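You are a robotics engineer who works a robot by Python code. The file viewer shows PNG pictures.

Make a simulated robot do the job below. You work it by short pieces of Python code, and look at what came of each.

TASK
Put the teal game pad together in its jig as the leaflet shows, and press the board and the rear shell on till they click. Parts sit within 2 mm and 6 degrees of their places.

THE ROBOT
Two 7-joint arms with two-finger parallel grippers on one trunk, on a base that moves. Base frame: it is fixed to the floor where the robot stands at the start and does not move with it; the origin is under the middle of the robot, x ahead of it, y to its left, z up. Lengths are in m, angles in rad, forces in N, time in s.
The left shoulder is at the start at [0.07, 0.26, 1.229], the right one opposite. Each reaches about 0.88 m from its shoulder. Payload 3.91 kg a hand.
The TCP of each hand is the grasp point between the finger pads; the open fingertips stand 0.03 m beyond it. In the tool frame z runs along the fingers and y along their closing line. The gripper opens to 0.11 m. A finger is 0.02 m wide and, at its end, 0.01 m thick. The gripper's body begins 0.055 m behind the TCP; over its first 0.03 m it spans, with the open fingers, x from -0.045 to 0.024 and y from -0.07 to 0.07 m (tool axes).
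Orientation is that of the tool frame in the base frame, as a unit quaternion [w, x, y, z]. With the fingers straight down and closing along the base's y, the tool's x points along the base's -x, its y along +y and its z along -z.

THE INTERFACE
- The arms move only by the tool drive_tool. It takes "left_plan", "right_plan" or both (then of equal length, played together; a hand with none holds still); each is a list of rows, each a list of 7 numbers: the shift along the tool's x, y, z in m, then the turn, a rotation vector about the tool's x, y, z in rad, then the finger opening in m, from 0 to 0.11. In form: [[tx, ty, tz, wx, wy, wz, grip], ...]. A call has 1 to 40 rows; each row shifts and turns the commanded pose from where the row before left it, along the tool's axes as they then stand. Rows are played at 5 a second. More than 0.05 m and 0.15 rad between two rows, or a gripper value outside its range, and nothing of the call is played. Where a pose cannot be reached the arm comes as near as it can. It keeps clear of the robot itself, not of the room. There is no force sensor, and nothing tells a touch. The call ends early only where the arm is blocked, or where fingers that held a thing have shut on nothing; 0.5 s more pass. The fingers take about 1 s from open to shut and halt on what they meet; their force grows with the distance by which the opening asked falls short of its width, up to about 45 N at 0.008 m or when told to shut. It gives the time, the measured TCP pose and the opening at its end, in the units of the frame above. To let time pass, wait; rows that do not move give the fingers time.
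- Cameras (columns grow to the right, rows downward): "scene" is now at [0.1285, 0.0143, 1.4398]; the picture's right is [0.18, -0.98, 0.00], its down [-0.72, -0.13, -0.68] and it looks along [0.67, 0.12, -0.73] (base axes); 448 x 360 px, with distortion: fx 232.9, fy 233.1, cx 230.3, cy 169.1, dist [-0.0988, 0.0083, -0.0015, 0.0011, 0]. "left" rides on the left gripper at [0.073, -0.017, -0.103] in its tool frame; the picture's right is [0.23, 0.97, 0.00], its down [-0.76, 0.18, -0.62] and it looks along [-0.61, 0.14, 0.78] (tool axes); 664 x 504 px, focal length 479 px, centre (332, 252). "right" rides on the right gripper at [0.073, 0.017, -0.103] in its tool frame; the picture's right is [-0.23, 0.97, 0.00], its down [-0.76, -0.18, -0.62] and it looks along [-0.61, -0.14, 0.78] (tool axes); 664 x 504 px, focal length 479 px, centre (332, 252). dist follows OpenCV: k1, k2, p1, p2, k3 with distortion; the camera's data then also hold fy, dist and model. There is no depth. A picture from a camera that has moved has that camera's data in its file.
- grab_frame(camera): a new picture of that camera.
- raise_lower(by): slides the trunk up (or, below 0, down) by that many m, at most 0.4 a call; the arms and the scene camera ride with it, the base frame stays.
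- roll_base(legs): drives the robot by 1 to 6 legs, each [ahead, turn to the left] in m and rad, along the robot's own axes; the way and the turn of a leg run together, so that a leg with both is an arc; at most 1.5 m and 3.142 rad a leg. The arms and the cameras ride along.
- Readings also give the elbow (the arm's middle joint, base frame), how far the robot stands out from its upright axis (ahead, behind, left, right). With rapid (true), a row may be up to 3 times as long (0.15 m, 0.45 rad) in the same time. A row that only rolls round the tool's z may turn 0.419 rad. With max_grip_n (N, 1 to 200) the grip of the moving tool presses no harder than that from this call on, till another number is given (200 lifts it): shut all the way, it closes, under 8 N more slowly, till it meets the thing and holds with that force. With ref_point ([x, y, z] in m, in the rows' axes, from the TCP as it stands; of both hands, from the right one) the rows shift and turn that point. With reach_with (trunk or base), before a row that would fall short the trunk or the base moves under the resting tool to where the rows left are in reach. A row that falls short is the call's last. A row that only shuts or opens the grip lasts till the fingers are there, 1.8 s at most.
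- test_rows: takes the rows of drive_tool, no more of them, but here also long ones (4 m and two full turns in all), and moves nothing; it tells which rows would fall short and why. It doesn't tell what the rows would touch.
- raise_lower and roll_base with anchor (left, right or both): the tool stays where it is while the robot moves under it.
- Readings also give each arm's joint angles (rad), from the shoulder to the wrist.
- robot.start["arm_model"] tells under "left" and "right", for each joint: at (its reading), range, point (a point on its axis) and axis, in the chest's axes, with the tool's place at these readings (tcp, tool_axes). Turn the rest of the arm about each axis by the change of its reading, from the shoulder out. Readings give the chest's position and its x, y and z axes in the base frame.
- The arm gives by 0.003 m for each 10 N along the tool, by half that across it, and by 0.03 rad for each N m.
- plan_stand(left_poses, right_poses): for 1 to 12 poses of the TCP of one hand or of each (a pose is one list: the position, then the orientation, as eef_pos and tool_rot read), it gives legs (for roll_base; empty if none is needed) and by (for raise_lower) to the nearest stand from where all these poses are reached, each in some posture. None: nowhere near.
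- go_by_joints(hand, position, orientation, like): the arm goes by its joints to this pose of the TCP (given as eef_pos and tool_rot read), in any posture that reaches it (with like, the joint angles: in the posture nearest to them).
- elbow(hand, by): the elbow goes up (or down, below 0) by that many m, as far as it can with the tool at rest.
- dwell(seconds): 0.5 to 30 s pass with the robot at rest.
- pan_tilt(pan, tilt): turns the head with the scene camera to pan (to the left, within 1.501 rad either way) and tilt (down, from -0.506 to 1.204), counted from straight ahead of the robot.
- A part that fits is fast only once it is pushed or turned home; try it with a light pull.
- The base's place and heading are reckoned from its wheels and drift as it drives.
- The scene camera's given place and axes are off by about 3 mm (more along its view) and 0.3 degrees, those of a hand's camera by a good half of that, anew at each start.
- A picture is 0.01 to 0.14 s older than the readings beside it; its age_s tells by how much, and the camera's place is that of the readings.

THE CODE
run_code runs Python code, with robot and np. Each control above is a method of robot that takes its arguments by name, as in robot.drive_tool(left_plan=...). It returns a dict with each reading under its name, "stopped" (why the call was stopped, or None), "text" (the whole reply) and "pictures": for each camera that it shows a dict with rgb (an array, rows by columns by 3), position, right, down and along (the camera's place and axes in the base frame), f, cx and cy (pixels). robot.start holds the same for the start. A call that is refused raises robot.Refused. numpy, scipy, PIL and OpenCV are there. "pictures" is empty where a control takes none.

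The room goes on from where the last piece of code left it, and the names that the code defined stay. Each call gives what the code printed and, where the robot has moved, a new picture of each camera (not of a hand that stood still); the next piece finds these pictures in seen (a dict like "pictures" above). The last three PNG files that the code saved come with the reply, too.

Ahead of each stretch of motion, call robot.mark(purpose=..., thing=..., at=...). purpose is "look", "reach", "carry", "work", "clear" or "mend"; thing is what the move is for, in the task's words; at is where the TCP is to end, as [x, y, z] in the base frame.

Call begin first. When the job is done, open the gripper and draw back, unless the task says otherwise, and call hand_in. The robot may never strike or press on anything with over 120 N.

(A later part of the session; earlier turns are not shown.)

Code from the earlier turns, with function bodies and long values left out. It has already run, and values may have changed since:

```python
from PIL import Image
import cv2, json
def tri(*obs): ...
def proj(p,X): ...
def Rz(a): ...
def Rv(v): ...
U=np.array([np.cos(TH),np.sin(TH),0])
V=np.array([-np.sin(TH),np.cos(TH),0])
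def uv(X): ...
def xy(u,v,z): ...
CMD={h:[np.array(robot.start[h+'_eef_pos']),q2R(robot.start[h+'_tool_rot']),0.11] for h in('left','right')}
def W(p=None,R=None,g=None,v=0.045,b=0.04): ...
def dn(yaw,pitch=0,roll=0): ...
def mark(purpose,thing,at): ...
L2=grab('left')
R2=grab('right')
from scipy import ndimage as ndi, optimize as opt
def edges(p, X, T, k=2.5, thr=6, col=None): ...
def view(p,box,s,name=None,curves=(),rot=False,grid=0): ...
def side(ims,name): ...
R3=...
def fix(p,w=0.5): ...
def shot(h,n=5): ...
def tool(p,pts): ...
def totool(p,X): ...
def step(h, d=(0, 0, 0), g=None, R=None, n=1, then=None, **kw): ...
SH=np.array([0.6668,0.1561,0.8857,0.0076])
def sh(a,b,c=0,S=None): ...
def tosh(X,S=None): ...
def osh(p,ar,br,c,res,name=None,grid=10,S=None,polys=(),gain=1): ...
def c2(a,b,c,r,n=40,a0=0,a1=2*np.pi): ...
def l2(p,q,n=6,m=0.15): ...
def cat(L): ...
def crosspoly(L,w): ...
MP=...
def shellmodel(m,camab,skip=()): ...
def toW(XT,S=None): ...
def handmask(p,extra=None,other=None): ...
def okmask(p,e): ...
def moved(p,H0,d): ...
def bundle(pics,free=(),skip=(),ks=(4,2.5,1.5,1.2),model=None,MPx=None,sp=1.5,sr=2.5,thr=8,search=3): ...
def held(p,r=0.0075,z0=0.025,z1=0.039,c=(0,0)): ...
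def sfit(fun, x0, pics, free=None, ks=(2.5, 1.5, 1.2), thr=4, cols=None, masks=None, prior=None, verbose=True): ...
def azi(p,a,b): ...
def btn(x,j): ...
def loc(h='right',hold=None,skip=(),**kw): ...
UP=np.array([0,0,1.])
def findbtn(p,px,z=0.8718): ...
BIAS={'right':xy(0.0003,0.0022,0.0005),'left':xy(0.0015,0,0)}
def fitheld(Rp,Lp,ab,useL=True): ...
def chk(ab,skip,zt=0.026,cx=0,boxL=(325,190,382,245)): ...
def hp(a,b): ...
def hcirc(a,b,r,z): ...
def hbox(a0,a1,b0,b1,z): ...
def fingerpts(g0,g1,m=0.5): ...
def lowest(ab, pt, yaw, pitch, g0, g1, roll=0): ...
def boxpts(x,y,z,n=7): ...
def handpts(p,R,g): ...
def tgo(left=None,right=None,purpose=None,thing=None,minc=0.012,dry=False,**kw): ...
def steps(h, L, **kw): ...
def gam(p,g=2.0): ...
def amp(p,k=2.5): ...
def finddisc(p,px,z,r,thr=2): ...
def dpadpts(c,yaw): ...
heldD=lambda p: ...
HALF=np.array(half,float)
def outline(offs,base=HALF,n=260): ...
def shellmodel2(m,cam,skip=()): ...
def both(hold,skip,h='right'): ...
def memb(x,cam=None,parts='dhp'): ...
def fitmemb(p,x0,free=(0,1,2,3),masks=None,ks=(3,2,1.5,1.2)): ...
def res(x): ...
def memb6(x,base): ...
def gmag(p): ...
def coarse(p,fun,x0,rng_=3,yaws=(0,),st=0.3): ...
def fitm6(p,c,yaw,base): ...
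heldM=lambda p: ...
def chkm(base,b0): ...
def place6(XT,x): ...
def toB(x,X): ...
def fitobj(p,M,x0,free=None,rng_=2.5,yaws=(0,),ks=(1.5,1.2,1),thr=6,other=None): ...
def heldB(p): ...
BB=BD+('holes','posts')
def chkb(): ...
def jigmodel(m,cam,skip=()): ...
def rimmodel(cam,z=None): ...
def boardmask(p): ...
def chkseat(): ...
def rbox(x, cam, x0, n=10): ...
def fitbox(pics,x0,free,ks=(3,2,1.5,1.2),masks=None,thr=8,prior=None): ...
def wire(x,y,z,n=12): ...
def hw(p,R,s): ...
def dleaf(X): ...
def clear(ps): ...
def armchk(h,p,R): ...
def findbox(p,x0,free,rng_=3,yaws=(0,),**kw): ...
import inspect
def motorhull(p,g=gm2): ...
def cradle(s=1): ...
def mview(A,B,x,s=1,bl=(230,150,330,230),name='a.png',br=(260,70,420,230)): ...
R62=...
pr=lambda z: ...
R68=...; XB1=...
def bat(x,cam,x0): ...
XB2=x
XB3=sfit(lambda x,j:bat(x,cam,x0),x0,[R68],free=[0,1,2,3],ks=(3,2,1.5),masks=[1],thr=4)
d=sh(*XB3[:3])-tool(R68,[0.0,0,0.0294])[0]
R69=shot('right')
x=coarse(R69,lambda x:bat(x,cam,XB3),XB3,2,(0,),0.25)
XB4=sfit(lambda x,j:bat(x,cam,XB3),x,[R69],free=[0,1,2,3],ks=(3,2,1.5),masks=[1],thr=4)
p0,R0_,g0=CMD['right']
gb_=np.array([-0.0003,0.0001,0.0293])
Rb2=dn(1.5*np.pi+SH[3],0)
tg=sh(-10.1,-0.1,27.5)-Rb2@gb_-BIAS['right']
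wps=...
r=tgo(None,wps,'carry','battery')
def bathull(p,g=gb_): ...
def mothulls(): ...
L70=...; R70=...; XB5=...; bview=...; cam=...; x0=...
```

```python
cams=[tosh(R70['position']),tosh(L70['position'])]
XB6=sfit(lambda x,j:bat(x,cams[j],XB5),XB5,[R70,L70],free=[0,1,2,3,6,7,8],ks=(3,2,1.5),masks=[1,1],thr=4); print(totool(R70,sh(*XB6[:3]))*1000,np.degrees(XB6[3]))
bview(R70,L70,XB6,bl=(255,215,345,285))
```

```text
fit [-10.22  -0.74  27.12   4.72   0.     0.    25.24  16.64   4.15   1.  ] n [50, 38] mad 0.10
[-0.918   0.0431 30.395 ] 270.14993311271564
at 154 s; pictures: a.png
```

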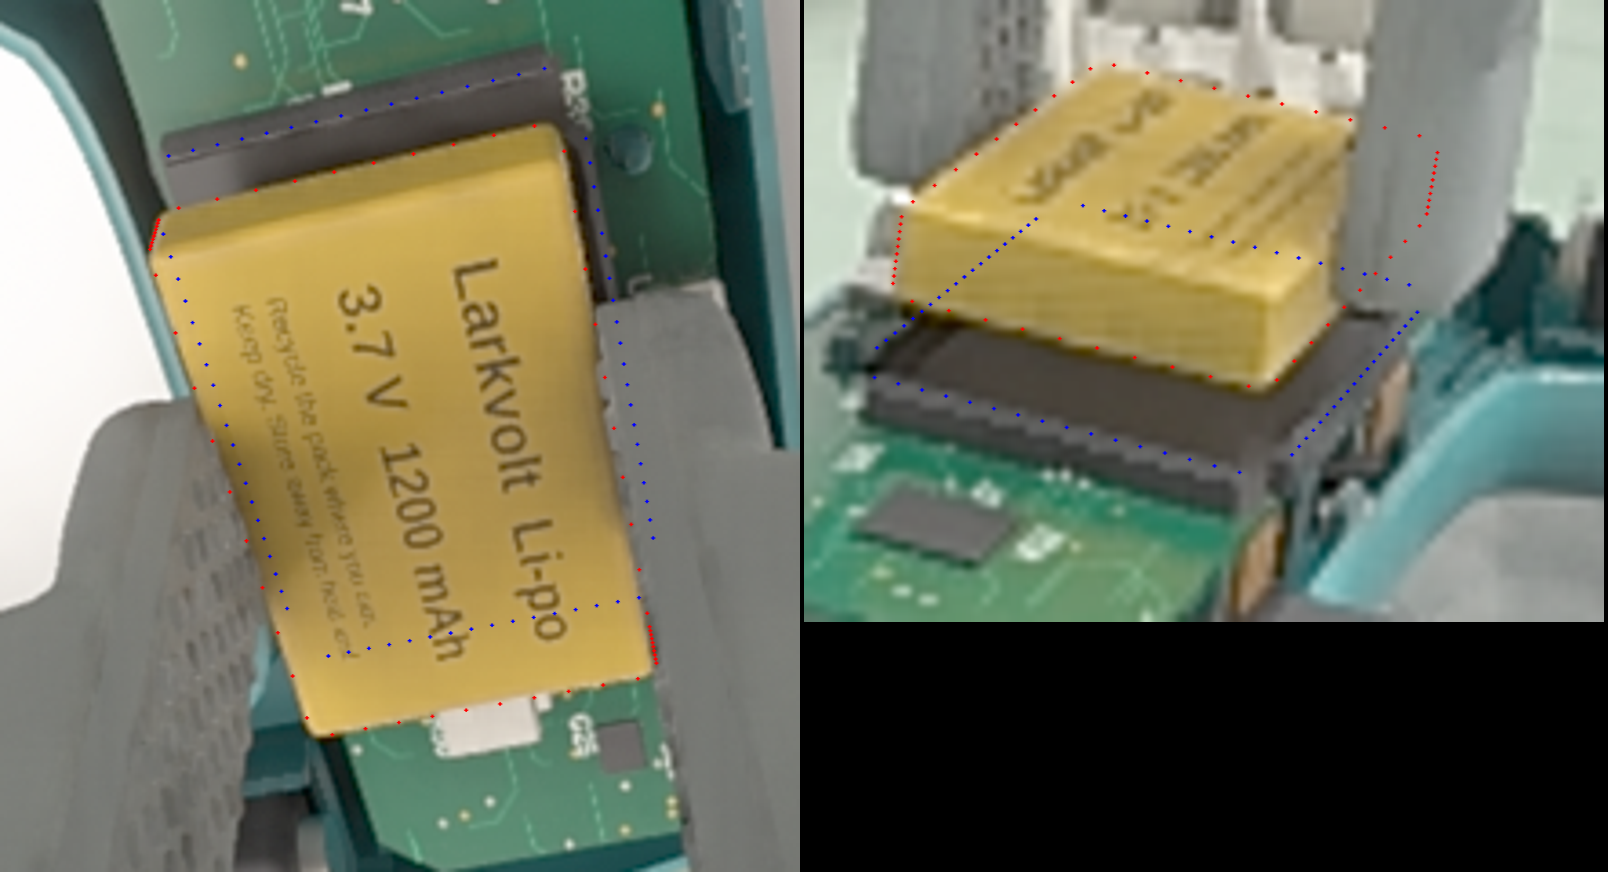

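```python
gb_=np.array([-0.0007,0.0001,0.0301])
mark('carry','battery',CMD['right'][0]+xy(0,0.0004,-0.010))
steps('right',[(0.1,0.4,-3.5),(0,0,-2.7)])
def bmeas():
    A,B=both(bathull,BB); handmask(A); handmask(B,None,A); cams=[tosh(A['position']),tosh(B['position'])]
    x0=np.r_[tosh(tool(A,gb_)[0]),1.5*np.pi,0,0,XB6[6:]]; print(x0[:3])
    x=sfit(lambda x,j:bat(x,cams[j],x0),x0,[A,B],free=[0,1,2,3,4,5],ks=(2,1.5,1.5),masks=[1,1],thr=4); print(totool(A,sh(*x[:3]))*1000,np.degrees(x[3:6]))
    bview(A,B,x,bl=(255,205,345,275)); return A,B,x
R71,L71,x=bmeas()
```

```text
t 154.8
right uvz [0.6586 0.1566 0.9357] err mm [ 2.15  2.22 -0.1 ] rot err [0.0016 0.0013 0.0014] g 0.0323 q [1.581, -0.112, -1.96, 1.536, -1.178, 0.023, -1.185]
right cam-cmd [1.34 1.33 1.15] [ 1.7 -1.6  0.4] tcp-cmd [ 2.15  2.22 -0.1 ]
right d [-0.92  1.08  1.06] [0.5 0.5 2.1] n 63 tip in shell [-9.57  1.32 21.68]
med 0.28 {}
left cam-cmd [-1.07 -0.2   0.82] [-0.1  2.5  2.9] tcp-cmd [-0.01 -0.47  0.65]
left d [ 1.22  1.77 -0.09] [ 1.3 -0.5 -0.6] n 198 tip in shell [-64.13 209.29  69.72]
med 0.36 {}
[-9.4658  0.6208 21.5821]
fit [-9.61  0.34 21.1   4.71 -0.    0.   25.24 16.64  4.15  1.  ] n [49, 37] mad 0.10
[-0.9799 -0.0496 30.5792] [269.9215  -0.0908   0.2721]
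at 155 s; pictures: scene, right, a.png
```

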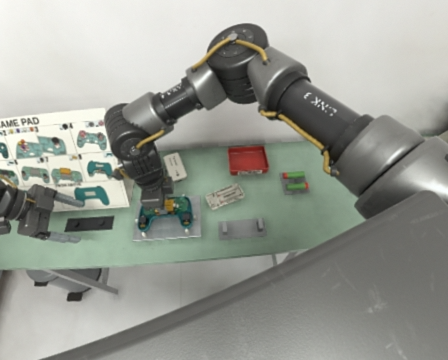

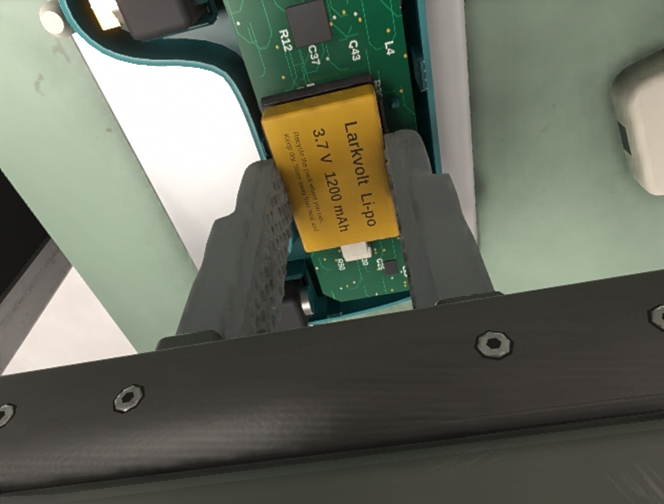

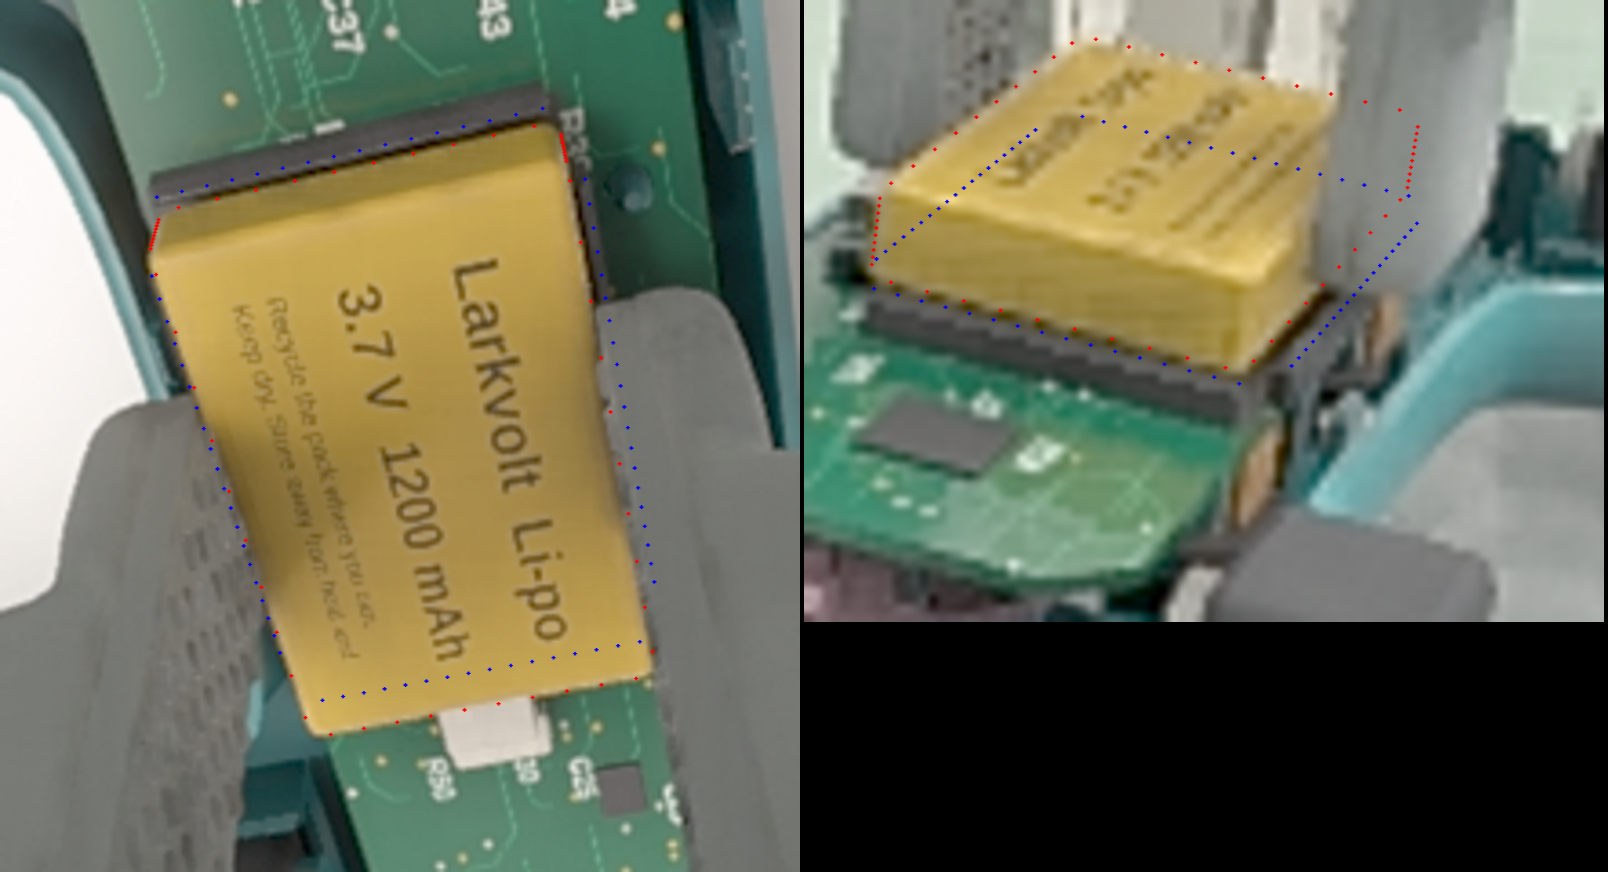

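```python
steps('right',[(-0.4,-0.4,-1.8),(0,0,-1.9)])
R72,L72,x=bmeas()
```

```text
t 155.5
right uvz [0.6562 0.1563 0.9335] err mm [0.23 2.33 1.4 ] rot err [0.0016 0.0013 0.0014] g 0.0323 q [1.576, -0.11, -1.963, 1.536, -1.175, 0.017, -1.187]
right cam-cmd [1.82 0.06 1.59] [ 2.8 -0.3  1.5] tcp-cmd [0.23 2.33 1.4 ]
right d [-0.18  1.28  0.44] [-0.3 -0.6  1.4] n 59 tip in shell [-9.96  0.52 18.34]
med 0.33 {}
left cam-cmd [-1.08 -0.3   0.93] [-0.1  2.3  2.9] tcp-cmd [-0.03 -0.57  0.75]
left d [ 1.17  1.65 -0.18] [ 1.1 -0.6  0.1] n 189 tip in shell [-64.18 209.06  69.73]
med 0.33 {}
[-9.8534 -0.176  18.2377]
fit [-9.93 -0.09 18.44  4.71  0.    0.   25.24 16.64  4.15  1.  ] n [48, 33] mad 0.17
[-0.6158  0.0286 29.8968] [270.0406   0.2124   0.0763]
at 155 s; pictures: scene, right, a.png
```

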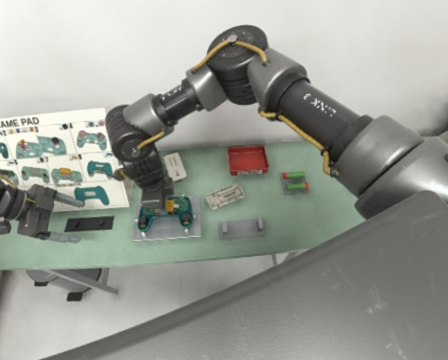

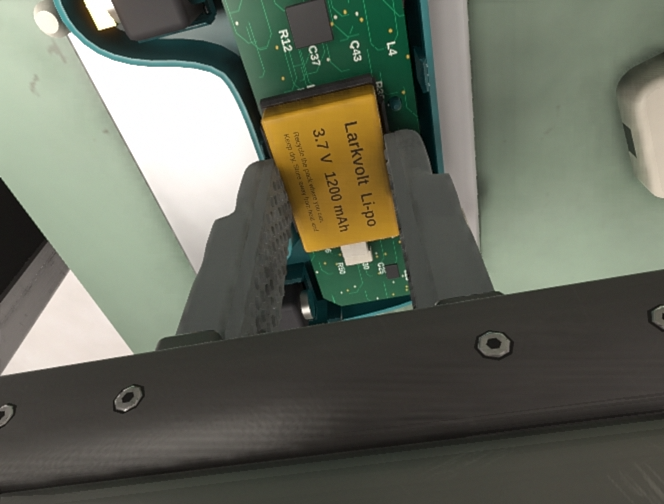

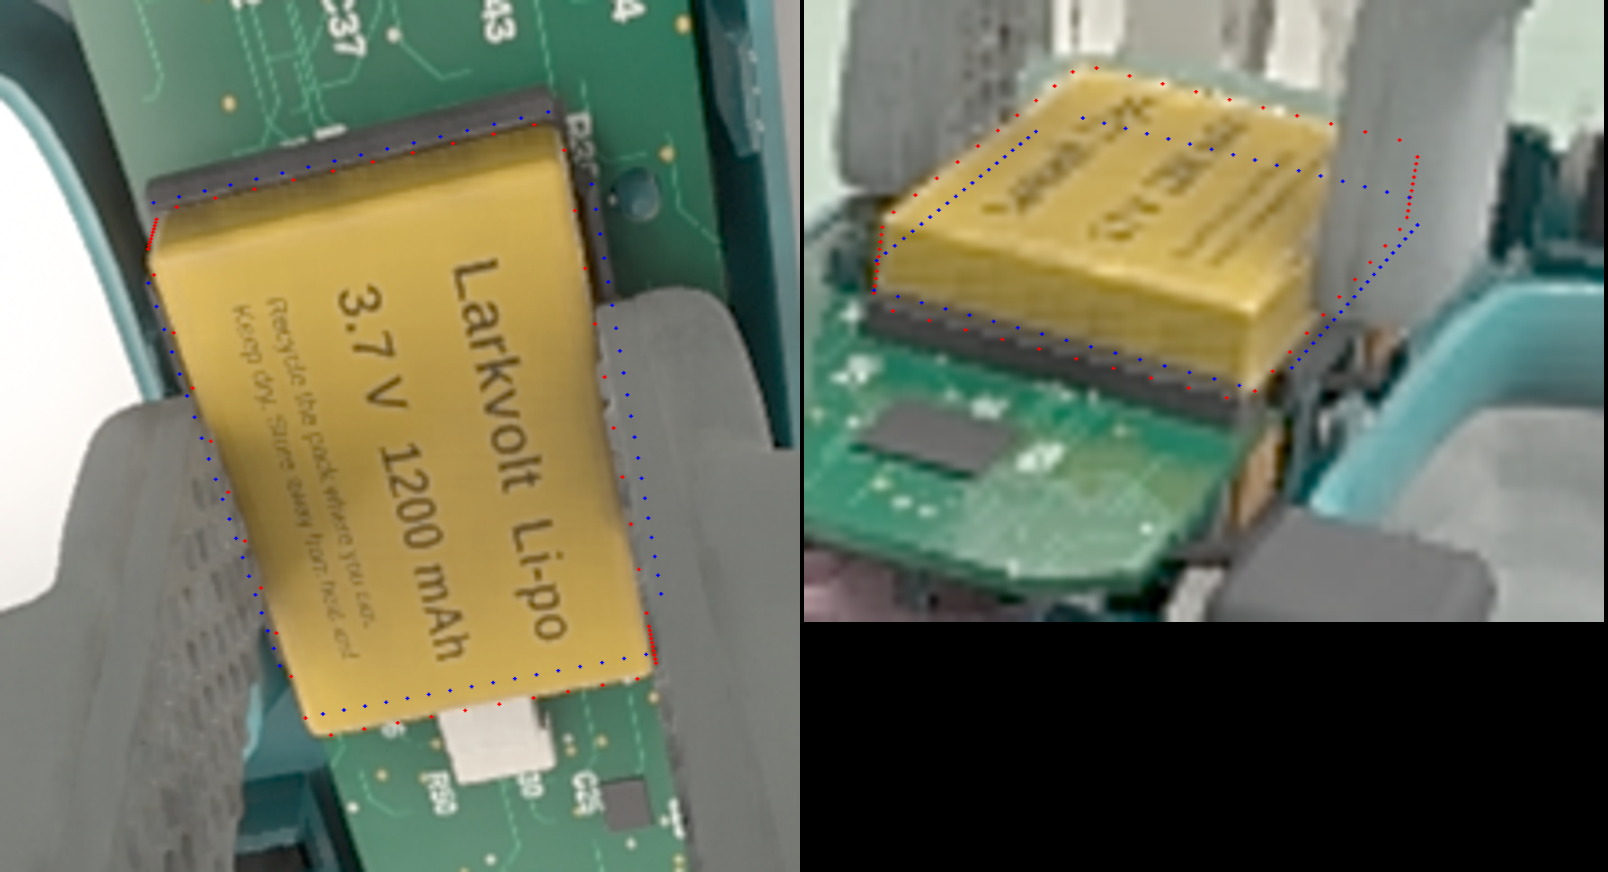

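```python
steps('right',[(0,0,-0.7)])
mark('clear','battery',CMD['right'][0]+xy(0,0,0.024))
steps('right',[(0,0,0,0.041),(0,0,9,0.041),(0,0,15,0.05)])
bh=lambda p: sh(np.array([-28,-28,8,8]*2),np.array([-32,26,-32,26]*2),np.array([22]*4+[13]*4))
R73,L73=both(bh,BB); handmask(R73); handmask(L73,None,R73); cams=[tosh(R73['position']),tosh(L73['position'])]
x0=np.r_[-10,-0.1,17.2,1.5*np.pi,0,0,XB6[6:]]
x=sfit(lambda x,j:bat(x,cams[j],x0),x0,[R73,L73],free=[0,1,2,3,4,5],ks=(2,1.5,1.5),masks=[1,1],thr=4); print(np.degrees(x[3:6]))
bview(R73,L73,x0,br=(220,30,440,270),bl=(255,205,345,275))
```

```text
t 155.9
right uvz [0.6562 0.1563 0.9334] err mm [0.23 2.33 2.  ] rot err [0.0016 0.0013 0.0014] g 0.0323 q [1.576, -0.112, -1.965, 1.534, -1.175, 0.017, -1.187]
t 157.4
right uvz [0.6574 0.1577 0.9559] err mm [1.36 3.71 0.5 ] rot err [0.0016 0.0013 0.0014] g 0.0503 q [1.616, -0.105, -1.932, 1.567, -1.203, 0.045, -1.162]
right cam-cmd [0.43 1.59 2.77] [ 1.5 -1.4  2.5] tcp-cmd [1.36 3.71 0.5 ]
right d [-0.95  0.49 -0.38] [ 0.1 -1.2  2.4] n 142 tip in shell [-10.81   1.19  40.96]
med 0.3 {}
left cam-cmd [-1.04 -0.11  0.84] [-0.3  2.4  2.9] tcp-cmd [ 0.01 -0.37  0.65]
left d [ 1.18  1.61 -0.12] [ 1.1 -0.9  0.1] n 231 tip in shell [-64.12 209.22  69.7 ]
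med 0.35 {}
fit [-9.95 -0.19 17.27  4.72 -0.   -0.01 25.24 16.64  4.15  1.  ] n [73, 61] mad 0.12
[270.3164  -0.1891  -0.3654]
at 157 s; pictures: scene, right, a.png
```

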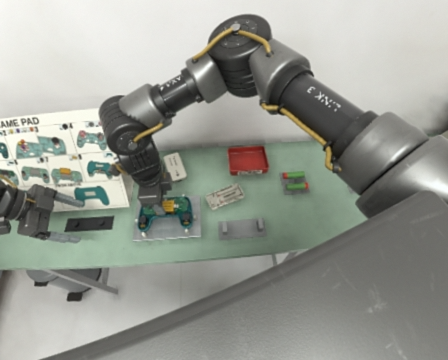

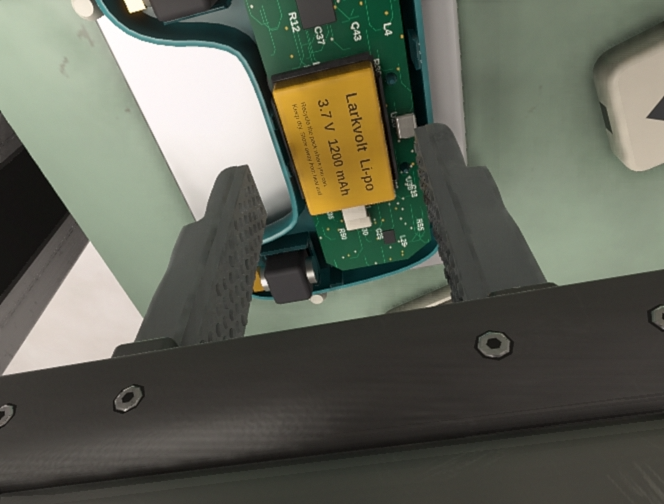

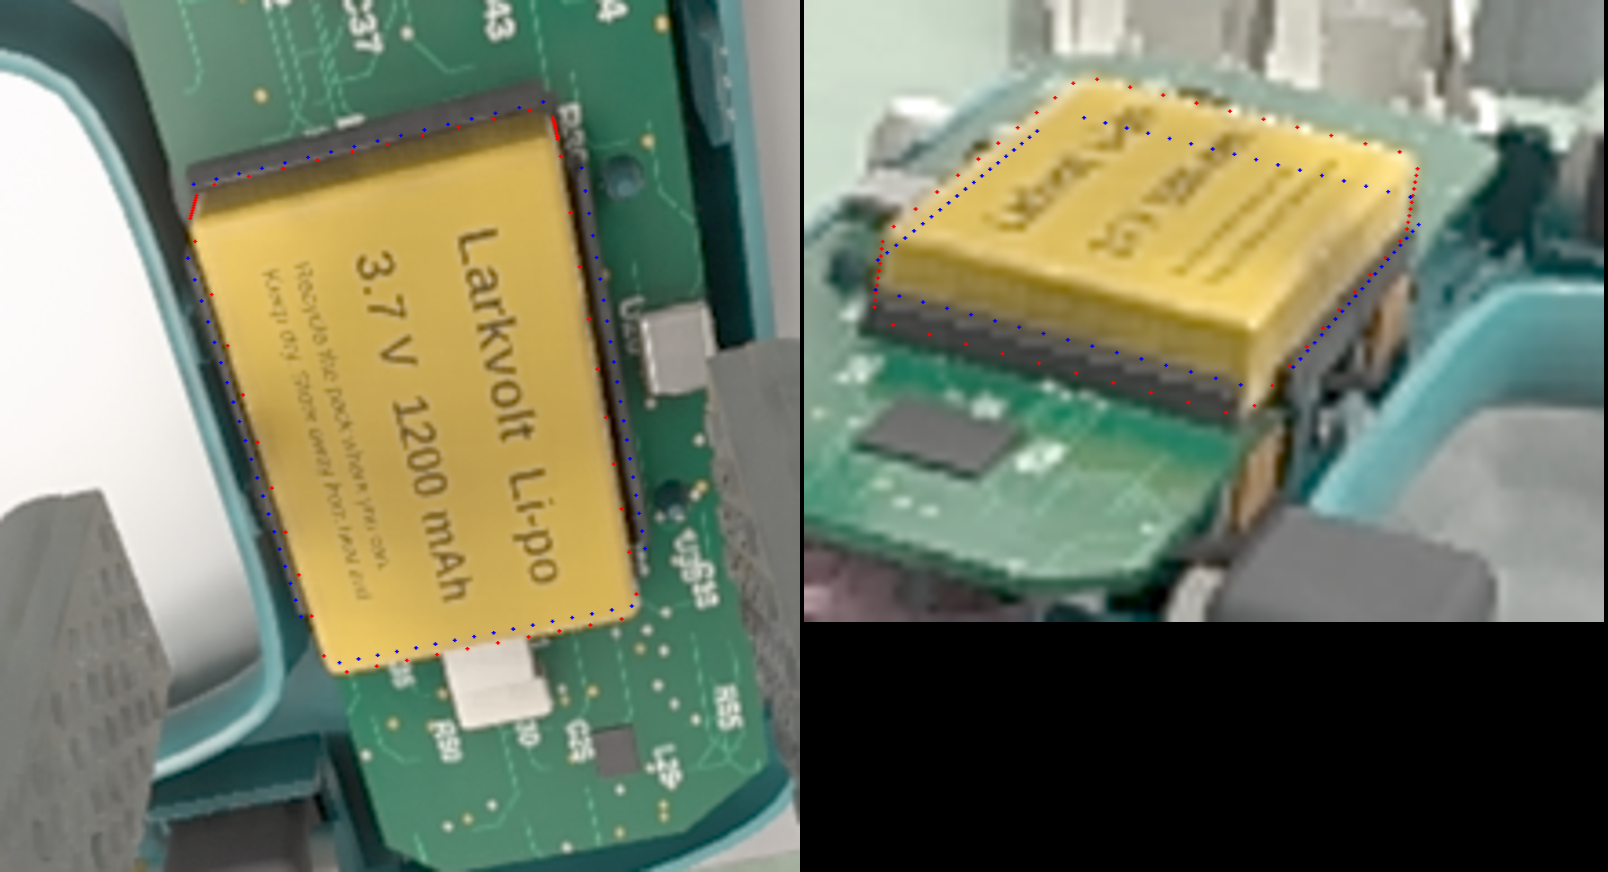

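```python
pics={k:v for k,v in globals().items() if isinstance(v,dict) and 'rgb' in v and 'position' in v and k[0] in 'RLS' and k[1:].isdigit()}
Xl=xy(0.77,0.47,1.0); Xr=xy(0.77,-0.53,0.875)
for k,p in pics.items():
    o=''
    for n,X in(('leaf',Xl),('rear',Xr)):
        d=X-np.array(p['position']); c=proj(p,X)
        if d@np.array(p['along'])>0 and 0<c[0]<p['rgb'].shape[1] and 0<c[1]<350: o+=' %s %s %.2f'%(n,np.round(c),np.linalg.norm(d))
    if o: print(k,o)
import os; print(sorted(os.listdir('.')))
```

```text
S0  leaf [ 79. 123.] 0.92 rear [358. 143.] 1.00
S1  leaf [ 79. 123.] 0.92 rear [358. 143.] 1.00
S2  leaf [ 39. 146.] 0.77 rear [381. 152.] 0.87
L2  leaf [382. 212.] 0.43
R2  rear [326. 221.] 0.42
R3  rear [461. 345.] 0.31
L3  rear [254. 342.] 1.05
S3  leaf [ 39. 146.] 0.77 rear [381. 152.] 0.87
L6  rear [253. 340.] 1.05
L7  rear [253. 341.] 1.05
L8  rear [253. 341.] 1.05
L9  rear [254. 341.] 1.05
L10  rear [253. 341.] 1.05
L12  rear [253. 341.] 1.05
L13  rear [253. 341.] 1.05
L14  rear [253. 341.] 1.05
L15  rear [253. 341.] 1.05
L17  rear [253. 341.] 1.05
L18  rear [253. 341.] 1.05
L19  rear [253. 341.] 1.05
L22  rear [253. 341.] 1.05
L23  rear [253. 340.] 1.05
L24  rear [253. 340.] 1.05
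L25  rear [253. 340.] 1.05
L27  rear [253. 340.] 1.05
L28  rear [253. 340.] 1.05
L29  rear [253. 340.] 1.05
L30  rear [253. 340.] 1.05
L43  rear [253. 341.] 1.06
L46  rear [254. 342.] 1.06
L47  rear [254. 342.] 1.05
L48  rear [254. 342.] 1.06
L49  rear [254. 342.] 1.05
L50  rear [255. 342.] 1.05
L51  rear [254. 342.] 1.05
L52  rear [254. 342.] 1.05
L53  rear [255. 342.] 1.05
L54  rear [254. 342.] 1.06
L55  rear [254. 342.] 1.05
S5  leaf [ 54. 162.] 0.81 rear [371. 164.] 0.92
L56  rear [255. 342.] 1.06
L58  rear [254. 342.] 1.06
L59  rear [254. 342.] 1.06
L60  rear [254. 342.] 1.06
L61  rear [254. 342.] 1.06
L64  rear [254. 342.] 1.06
L65  rear [254. 342.] 1.06
L66  rear [254. 342.] 1.06
L67  rear [254. 342.] 1.05
L70  rear [254. 342.] 1.06
L71  rear [254. 343.] 1.06
L72  rear [254. 342.] 1.05
L73  rear [254. 342.] 1.06
['.link', '.mark', '.new', '.shown', 'a.png', 'b.png', 'c.png', 'd.png', 'now.json', 'pics', 'printed.txt']
at 157 s; pictures: none, as the robot has not moved
```

```python
vv,ss=np.meshgrid(np.arange(0.72,0.26,-0.0003),np.arange(0.32,-0.005,-0.0003))
X=(0.684+0.518*ss)[...,None]*U+vv[...,None]*V+(0.86+0.855*ss)[...,None]*UP
q=proj(L2,X).astype(np.float32); Image.fromarray(cv2.remap(L2['rgb'],q[...,0],q[...,1],cv2.INTER_CUBIC)).save('a.png')
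view(R2,(240,120,440,310),5,'b.png',grid=20)
c=tosh(Xr); print(c)
osh(R2,(c[0]-100,c[0]+100),(c[1]-110,c[1]+110),-18,0.2,'c.png',grid=20)
```

```text
[  97.9827 -686.8645  -10.7   ]
at 157 s; pictures: a.png, b.png, c.png
```

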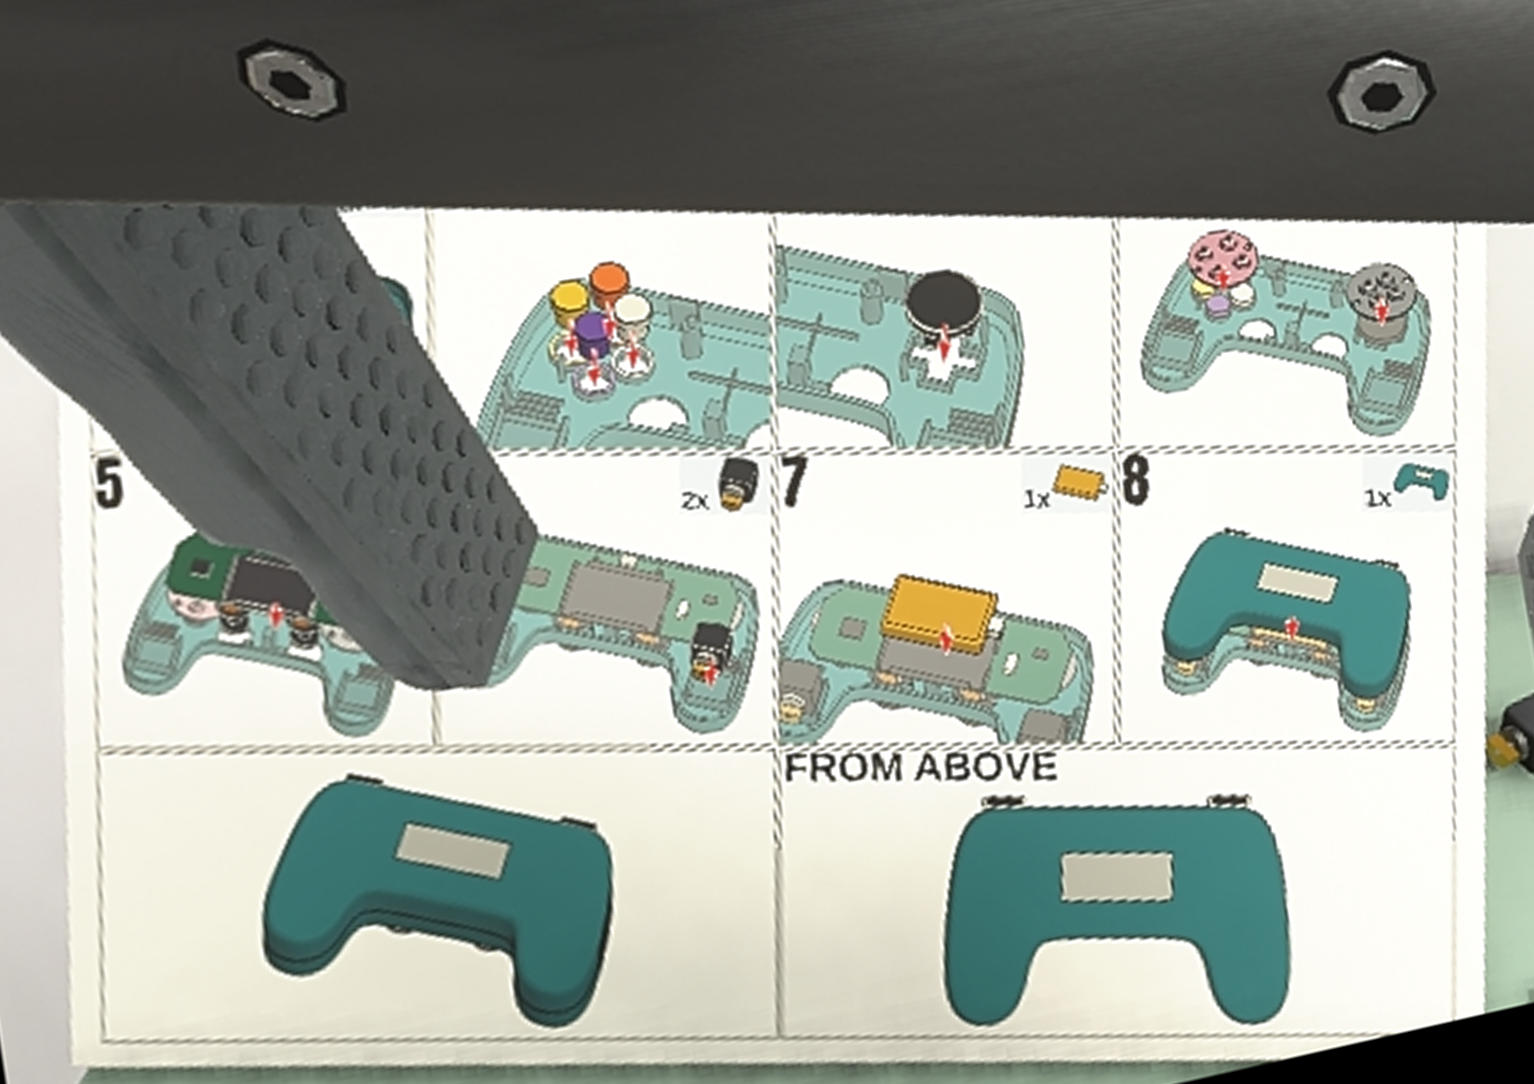

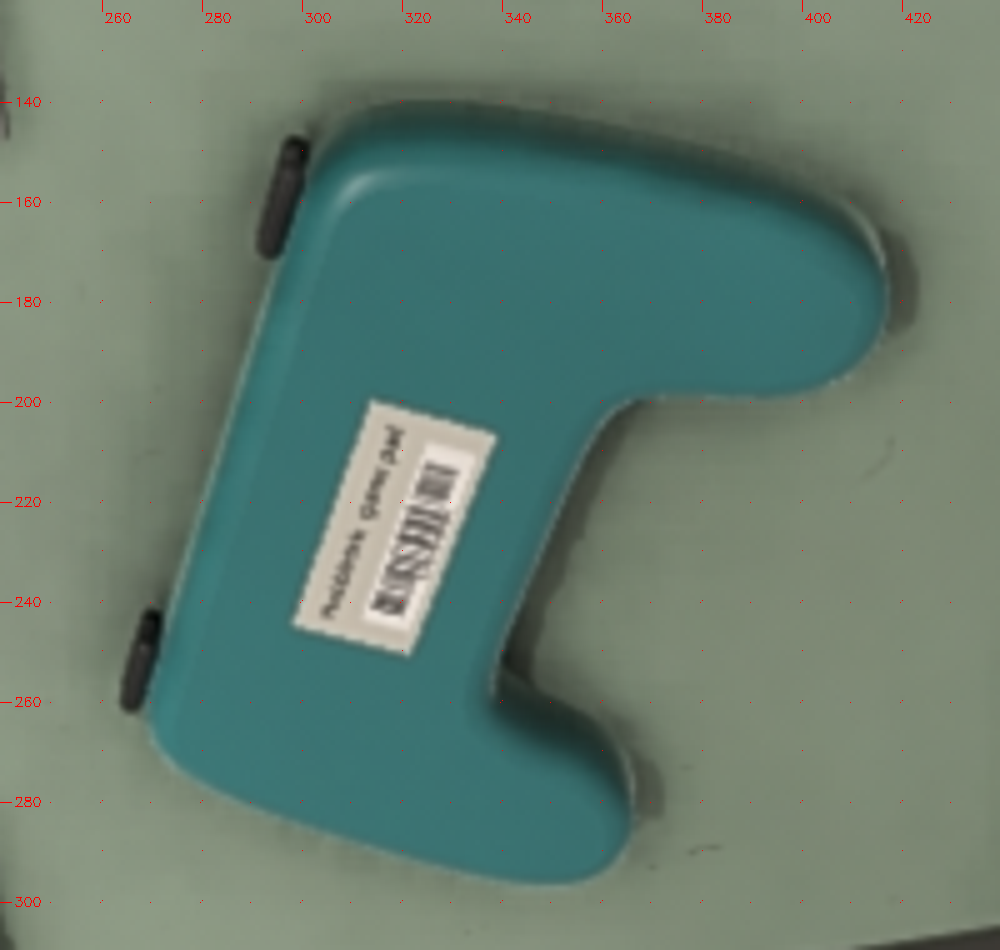

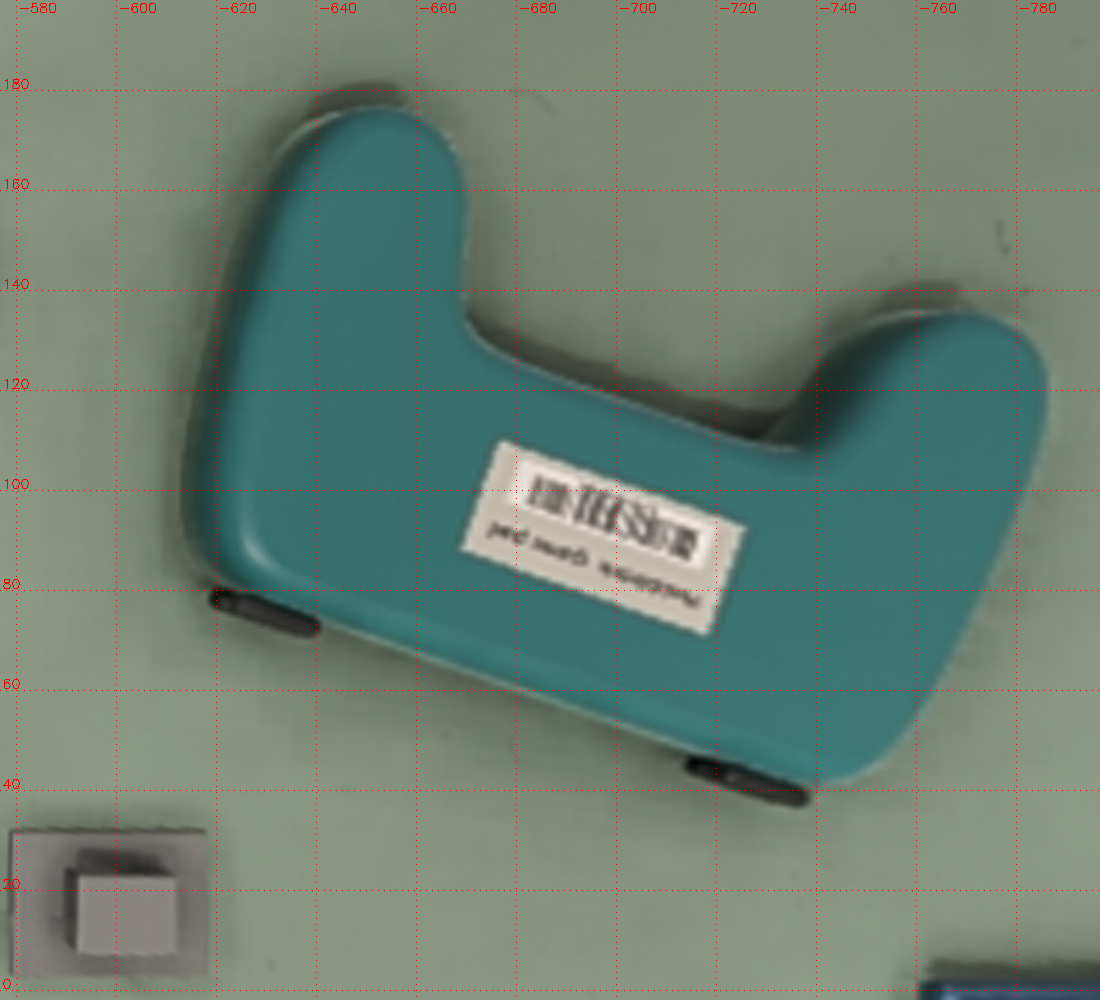

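```python
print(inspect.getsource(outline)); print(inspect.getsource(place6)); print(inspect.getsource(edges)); print({k:round(v,2) for k,v in MP.items()})
PO,TO,NO=outline(np.array([MP['o%d'%i] for i in range(len(HALF))])); print(len(PO)); print(PO[np.abs(PO[:,1])<5],NO[np.abs(PO[:,1])<5])
from matplotlib.path import Path as MPath
```

```text
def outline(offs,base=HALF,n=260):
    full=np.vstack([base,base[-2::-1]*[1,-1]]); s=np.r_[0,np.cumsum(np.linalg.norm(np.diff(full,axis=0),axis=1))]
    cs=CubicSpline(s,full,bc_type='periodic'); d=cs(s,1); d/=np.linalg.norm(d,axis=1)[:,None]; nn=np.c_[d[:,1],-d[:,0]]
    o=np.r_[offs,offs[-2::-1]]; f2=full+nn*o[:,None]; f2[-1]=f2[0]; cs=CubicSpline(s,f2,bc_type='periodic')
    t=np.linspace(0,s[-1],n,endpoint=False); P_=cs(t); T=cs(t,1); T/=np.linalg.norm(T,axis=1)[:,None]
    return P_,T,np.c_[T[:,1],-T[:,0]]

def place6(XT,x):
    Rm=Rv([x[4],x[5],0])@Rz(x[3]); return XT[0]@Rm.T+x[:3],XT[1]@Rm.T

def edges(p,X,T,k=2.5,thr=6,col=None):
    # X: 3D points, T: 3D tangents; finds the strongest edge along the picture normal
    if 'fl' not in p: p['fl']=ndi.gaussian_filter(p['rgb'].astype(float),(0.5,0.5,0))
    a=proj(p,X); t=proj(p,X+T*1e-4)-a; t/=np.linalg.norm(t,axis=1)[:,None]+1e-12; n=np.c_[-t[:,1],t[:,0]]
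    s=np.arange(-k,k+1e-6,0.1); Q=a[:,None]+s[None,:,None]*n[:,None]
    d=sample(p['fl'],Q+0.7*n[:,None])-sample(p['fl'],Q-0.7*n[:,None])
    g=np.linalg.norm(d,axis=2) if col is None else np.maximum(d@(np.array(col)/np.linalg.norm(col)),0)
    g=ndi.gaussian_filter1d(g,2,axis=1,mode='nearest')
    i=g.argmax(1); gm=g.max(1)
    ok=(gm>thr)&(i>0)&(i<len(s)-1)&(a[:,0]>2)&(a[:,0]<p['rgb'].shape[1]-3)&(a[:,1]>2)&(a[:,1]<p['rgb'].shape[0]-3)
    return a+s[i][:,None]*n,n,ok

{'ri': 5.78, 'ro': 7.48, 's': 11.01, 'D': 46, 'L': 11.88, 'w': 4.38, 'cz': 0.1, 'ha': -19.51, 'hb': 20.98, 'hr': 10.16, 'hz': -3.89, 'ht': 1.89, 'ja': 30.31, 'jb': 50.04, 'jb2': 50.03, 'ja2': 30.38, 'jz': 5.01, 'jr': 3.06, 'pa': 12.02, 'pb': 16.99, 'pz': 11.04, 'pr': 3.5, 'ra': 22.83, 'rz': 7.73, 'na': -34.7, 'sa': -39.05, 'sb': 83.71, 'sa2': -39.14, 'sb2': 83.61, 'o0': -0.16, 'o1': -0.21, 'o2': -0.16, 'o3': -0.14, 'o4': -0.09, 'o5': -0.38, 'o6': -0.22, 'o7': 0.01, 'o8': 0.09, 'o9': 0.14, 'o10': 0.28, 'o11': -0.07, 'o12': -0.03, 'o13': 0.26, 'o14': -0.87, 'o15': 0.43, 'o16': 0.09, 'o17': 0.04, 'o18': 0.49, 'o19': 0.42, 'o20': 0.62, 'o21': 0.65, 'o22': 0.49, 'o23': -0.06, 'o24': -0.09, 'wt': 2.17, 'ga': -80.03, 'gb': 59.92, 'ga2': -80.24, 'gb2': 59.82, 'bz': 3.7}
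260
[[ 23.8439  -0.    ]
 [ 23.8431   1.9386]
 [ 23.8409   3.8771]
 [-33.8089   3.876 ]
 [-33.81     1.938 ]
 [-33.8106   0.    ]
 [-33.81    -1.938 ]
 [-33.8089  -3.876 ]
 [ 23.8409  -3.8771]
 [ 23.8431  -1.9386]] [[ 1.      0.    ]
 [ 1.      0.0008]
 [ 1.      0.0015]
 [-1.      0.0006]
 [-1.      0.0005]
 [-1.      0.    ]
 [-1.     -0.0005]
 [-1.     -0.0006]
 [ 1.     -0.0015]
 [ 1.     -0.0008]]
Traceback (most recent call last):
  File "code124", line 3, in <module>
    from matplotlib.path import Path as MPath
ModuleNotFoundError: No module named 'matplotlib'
at 157 s; pictures: none, as the robot has not moved
```

```python
POo=PO+NO*MP['wt']/2
_m=np.zeros((1000,1000),np.uint8); cv2.fillPoly(_m,[np.round((POo[:,::-1]+100)*5*8).astype(np.int32)],1,shift=3)
SDF=(ndi.distance_transform_edt(_m==0)-ndi.distance_transform_edt(_m==1))/5
def sdf2(P): return ndi.map_coordinates(SDF,[(P[...,0]+100)*5,(P[...,1]+100)*5],order=1,mode='nearest')
def rsil(x,cam,x0):
    H,rf,off=x[6:9]; Rm=Rv([x[4],x[5],0])@Rz(x[3]); cl=(cam-x[:3])@Rm
    c0=(cam-x0[:3])@(Rv([x0[4],x0[5],0])@Rz(x0[3]))
    P_=POo+NO*off; face=((c0[:2]-POo-NO*x0[8])*NO).sum(1)>0
    dN=((cl[:2]-P_)*NO).sum(1)+rf; dz=cl[2]-(H-rf); D=np.hypot(dN,dz); an=np.arctan2(dz,dN)-np.arccos(rf/D)
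    Q=np.c_[P_+NO*(rf*(np.cos(an)-1))[:,None],H-rf+rf*np.sin(an)]
    Q[face]=np.c_[P_,np.zeros(len(P_))][face]
    return Q,face,c0
_vc={}
def rear(x,cam,x0,label=True,sel=None):
    x=np.array(x); Q,face,c0=rsil(x,cam,x0); key=(tuple(np.round(cam,3)),tuple(np.round(x0,3)))
    if key not in _vc:
        Q0=rsil(x0,cam,x0)[0]; d=c0-Q0; d/=np.linalg.norm(d,axis=1)[:,None]; H,rf,off=x0[6:9]
        def hit(ts):
            S=Q0[:,None]+d[:,None]*ts[None,:,None]; s=sdf2(S)-off
            return ((np.hypot(np.maximum(s+rf,0),np.maximum(S[...,2]-(H-rf),0))-rf<-0.5)&(S[...,2]>0)).any(1)
        _vc[key]=~hit(np.arange(3,60,1.))&~(hit(-np.arange(3,60,1.))&~face)
    v=_vc[key]
    if sel=='top': v=v&~face
    if sel=='bottom': v=v&face
    L=[(Q[v],np.c_[TO,np.zeros(len(TO))][v])]
    if label:
        la,lw,lh=x[9:12]; H=x[6]+0.1
        L+=[l2([la+k*lh,-lw,H],[la+k*lh,lw,H],24,0.04) for k in(1,-1)]+[l2([la-lh,k*lw,H],[la+lh,k*lw,H],12,0.08) for k in(1,-1)]
    return place6(cat(L),x)
def fitrear(pics,x0,free,ks=(3,2,1.5,1.2),thr=6,**kw):
    x0=np.array(x0,float); cams=[tosh(p['position']) for p in pics]
    return sfit(lambda x,j:rear(x,cams[j],x0),x0,pics,free=free,ks=ks,masks=[1]*len(pics),thr=thr,**kw)
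x0=np.r_[83,-688,-26.2,np.radians(161),0,0,17,7,0,-6,25,11.]
cam=tosh(R2['position']); x1=coarse(R2,lambda x:rear(x,cam,x0),x0,6,(-0.02,0,0.02),0.5); print(x1)
XR=fitrear([R2],x1,[0,1,3,6,7,8,9,10,11]); print(np.degrees(XR[3]))
side([view(R2,(240,120,440,310),4.5,curves=[toW(rear(XR,cam,XR))]),view(R3,(380,210,620,330),3.5,curves=[toW(rear(XR,tosh(R3['position']),XR))])],'a.png')
```

```text
[  85.   -689.    -26.2     2.81    0.      0.     17.      7.      0.     -6.     25.     11.  ]
fit [  85.34 -687.07  -26.2     2.81    0.      0.     19.8     6.33   -0.49   -6.1    25.17   11.16] n [301] mad 0.11
160.81892371778366
at 157 s; pictures: a.png
```

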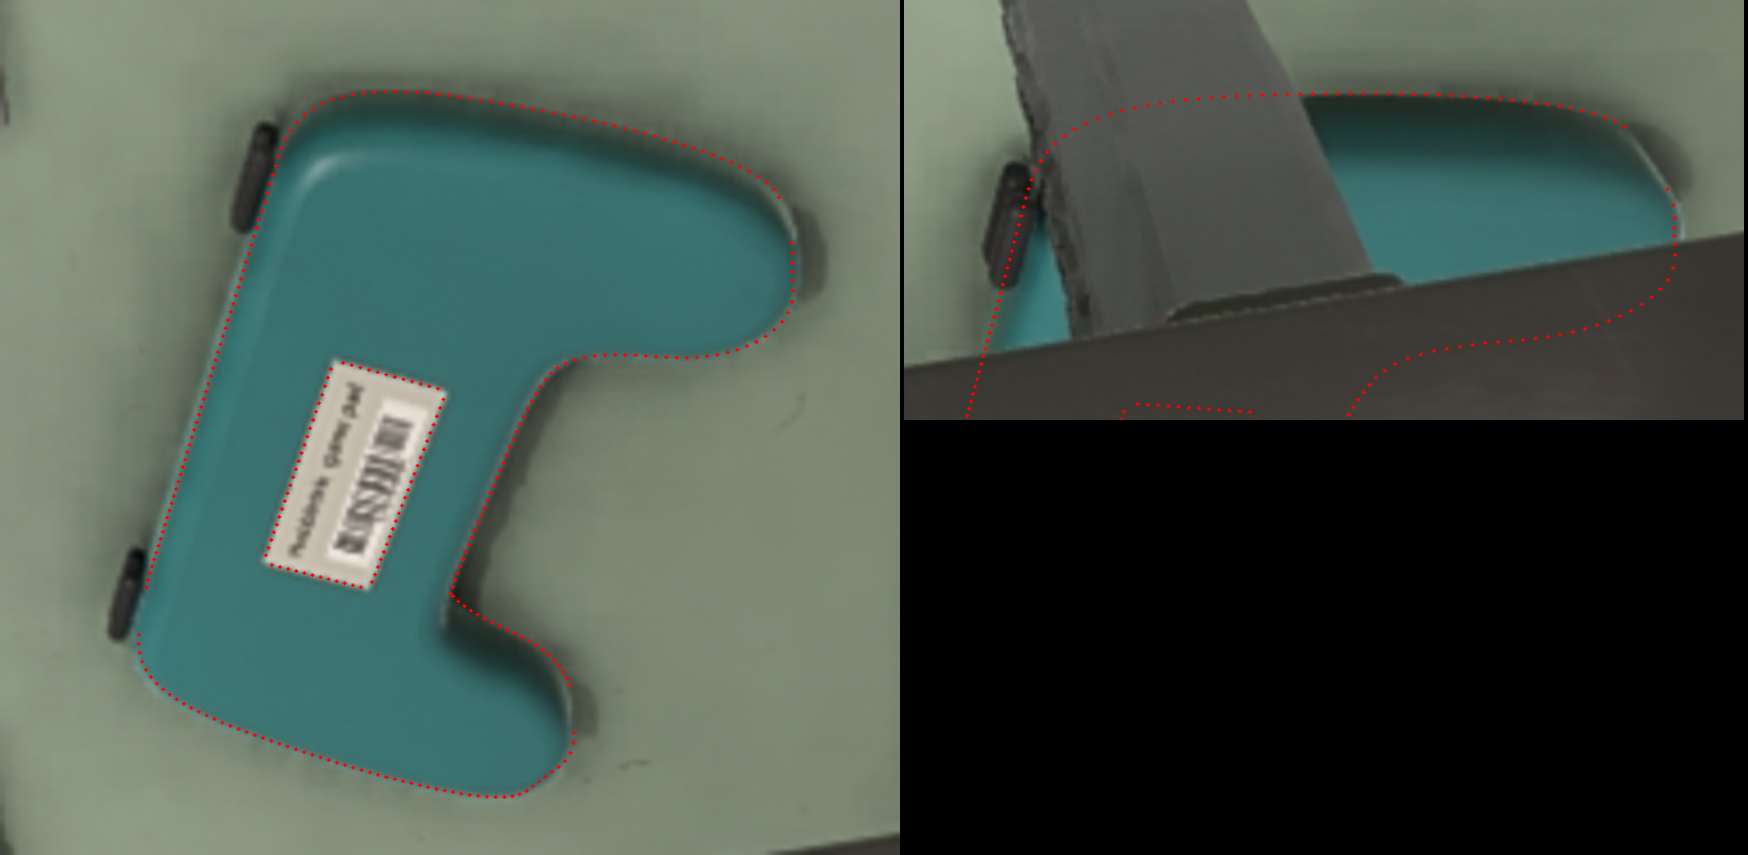

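```python
def rpt(x,l): return sh(*(x[:3]+(Rv([x[4],x[5],0])@Rz(x[3]))@np.array(l,float)))
Rs=dn(XR[3]+np.pi/2+SH[3],0)
psx=rpt(XR,[-5,0,3.5])-Rs@np.array([0,0,0.03])-BIAS['right']; print(uv(psx))
p0,R0_,g0=CMD['right']
wps=[W(p0+xy(0.008,-0.045,0.013),R0_,0.052,b=0.03),W(psx+xy(-0.006,0.04,0.062),Rs,0.08,b=0.04),W(psx+UP*0.028,Rs,0.08,v=0.02)]
r=tgo(None,wps,'reach','rear shell')
if r:
    R74=shot('right'); handmask(R74); cam=tosh(R74['position'])
    x1=coarse(R74,lambda x:rear(x,cam,XR),XR,4,(-0.01,0,0.01),0.3)
    XR1=fitrear([R74],x1,[0,1,3,6,7,8,9,10,11],ks=(4,3,2,1.5)); print(np.degrees(XR1[3]),totool(R74,rpt(XR1,[-5,0,0]))*1000)
    view(R74,(100,0,600,360),3,'a.png',curves=[toW(rear(XR1,cam,XR1))])
```

```text
[ 0.7618 -0.5341  0.8925]
right wall 0.080 leaflet 0.090 other leaflet 0.208 table 0.031
t 161.6 rows 19
right uvz [ 0.7615 -0.532   0.918 ] err mm [-0.25  2.08 -2.5 ] rot err [0.0008 0.0027 0.0061] g 0.0793 q [1.663, 1.461, -2.131, 1.508, -1.107, 0.04, -2.45]
right cam-cmd [ 0.31  0.75 -0.14] [-0.1  3.8  6.9] tcp-cmd [-0.25  2.08 -2.5 ]
fit [  84.43 -687.73  -26.2     2.81    0.      0.     18.27    6.45    0.17   -6.74   25.22   11.13] n [162] mad 0.10
160.93006639501536 [-0.0288 -0.4536 59.6803]
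at 162 s; pictures: scene, right, a.png
```

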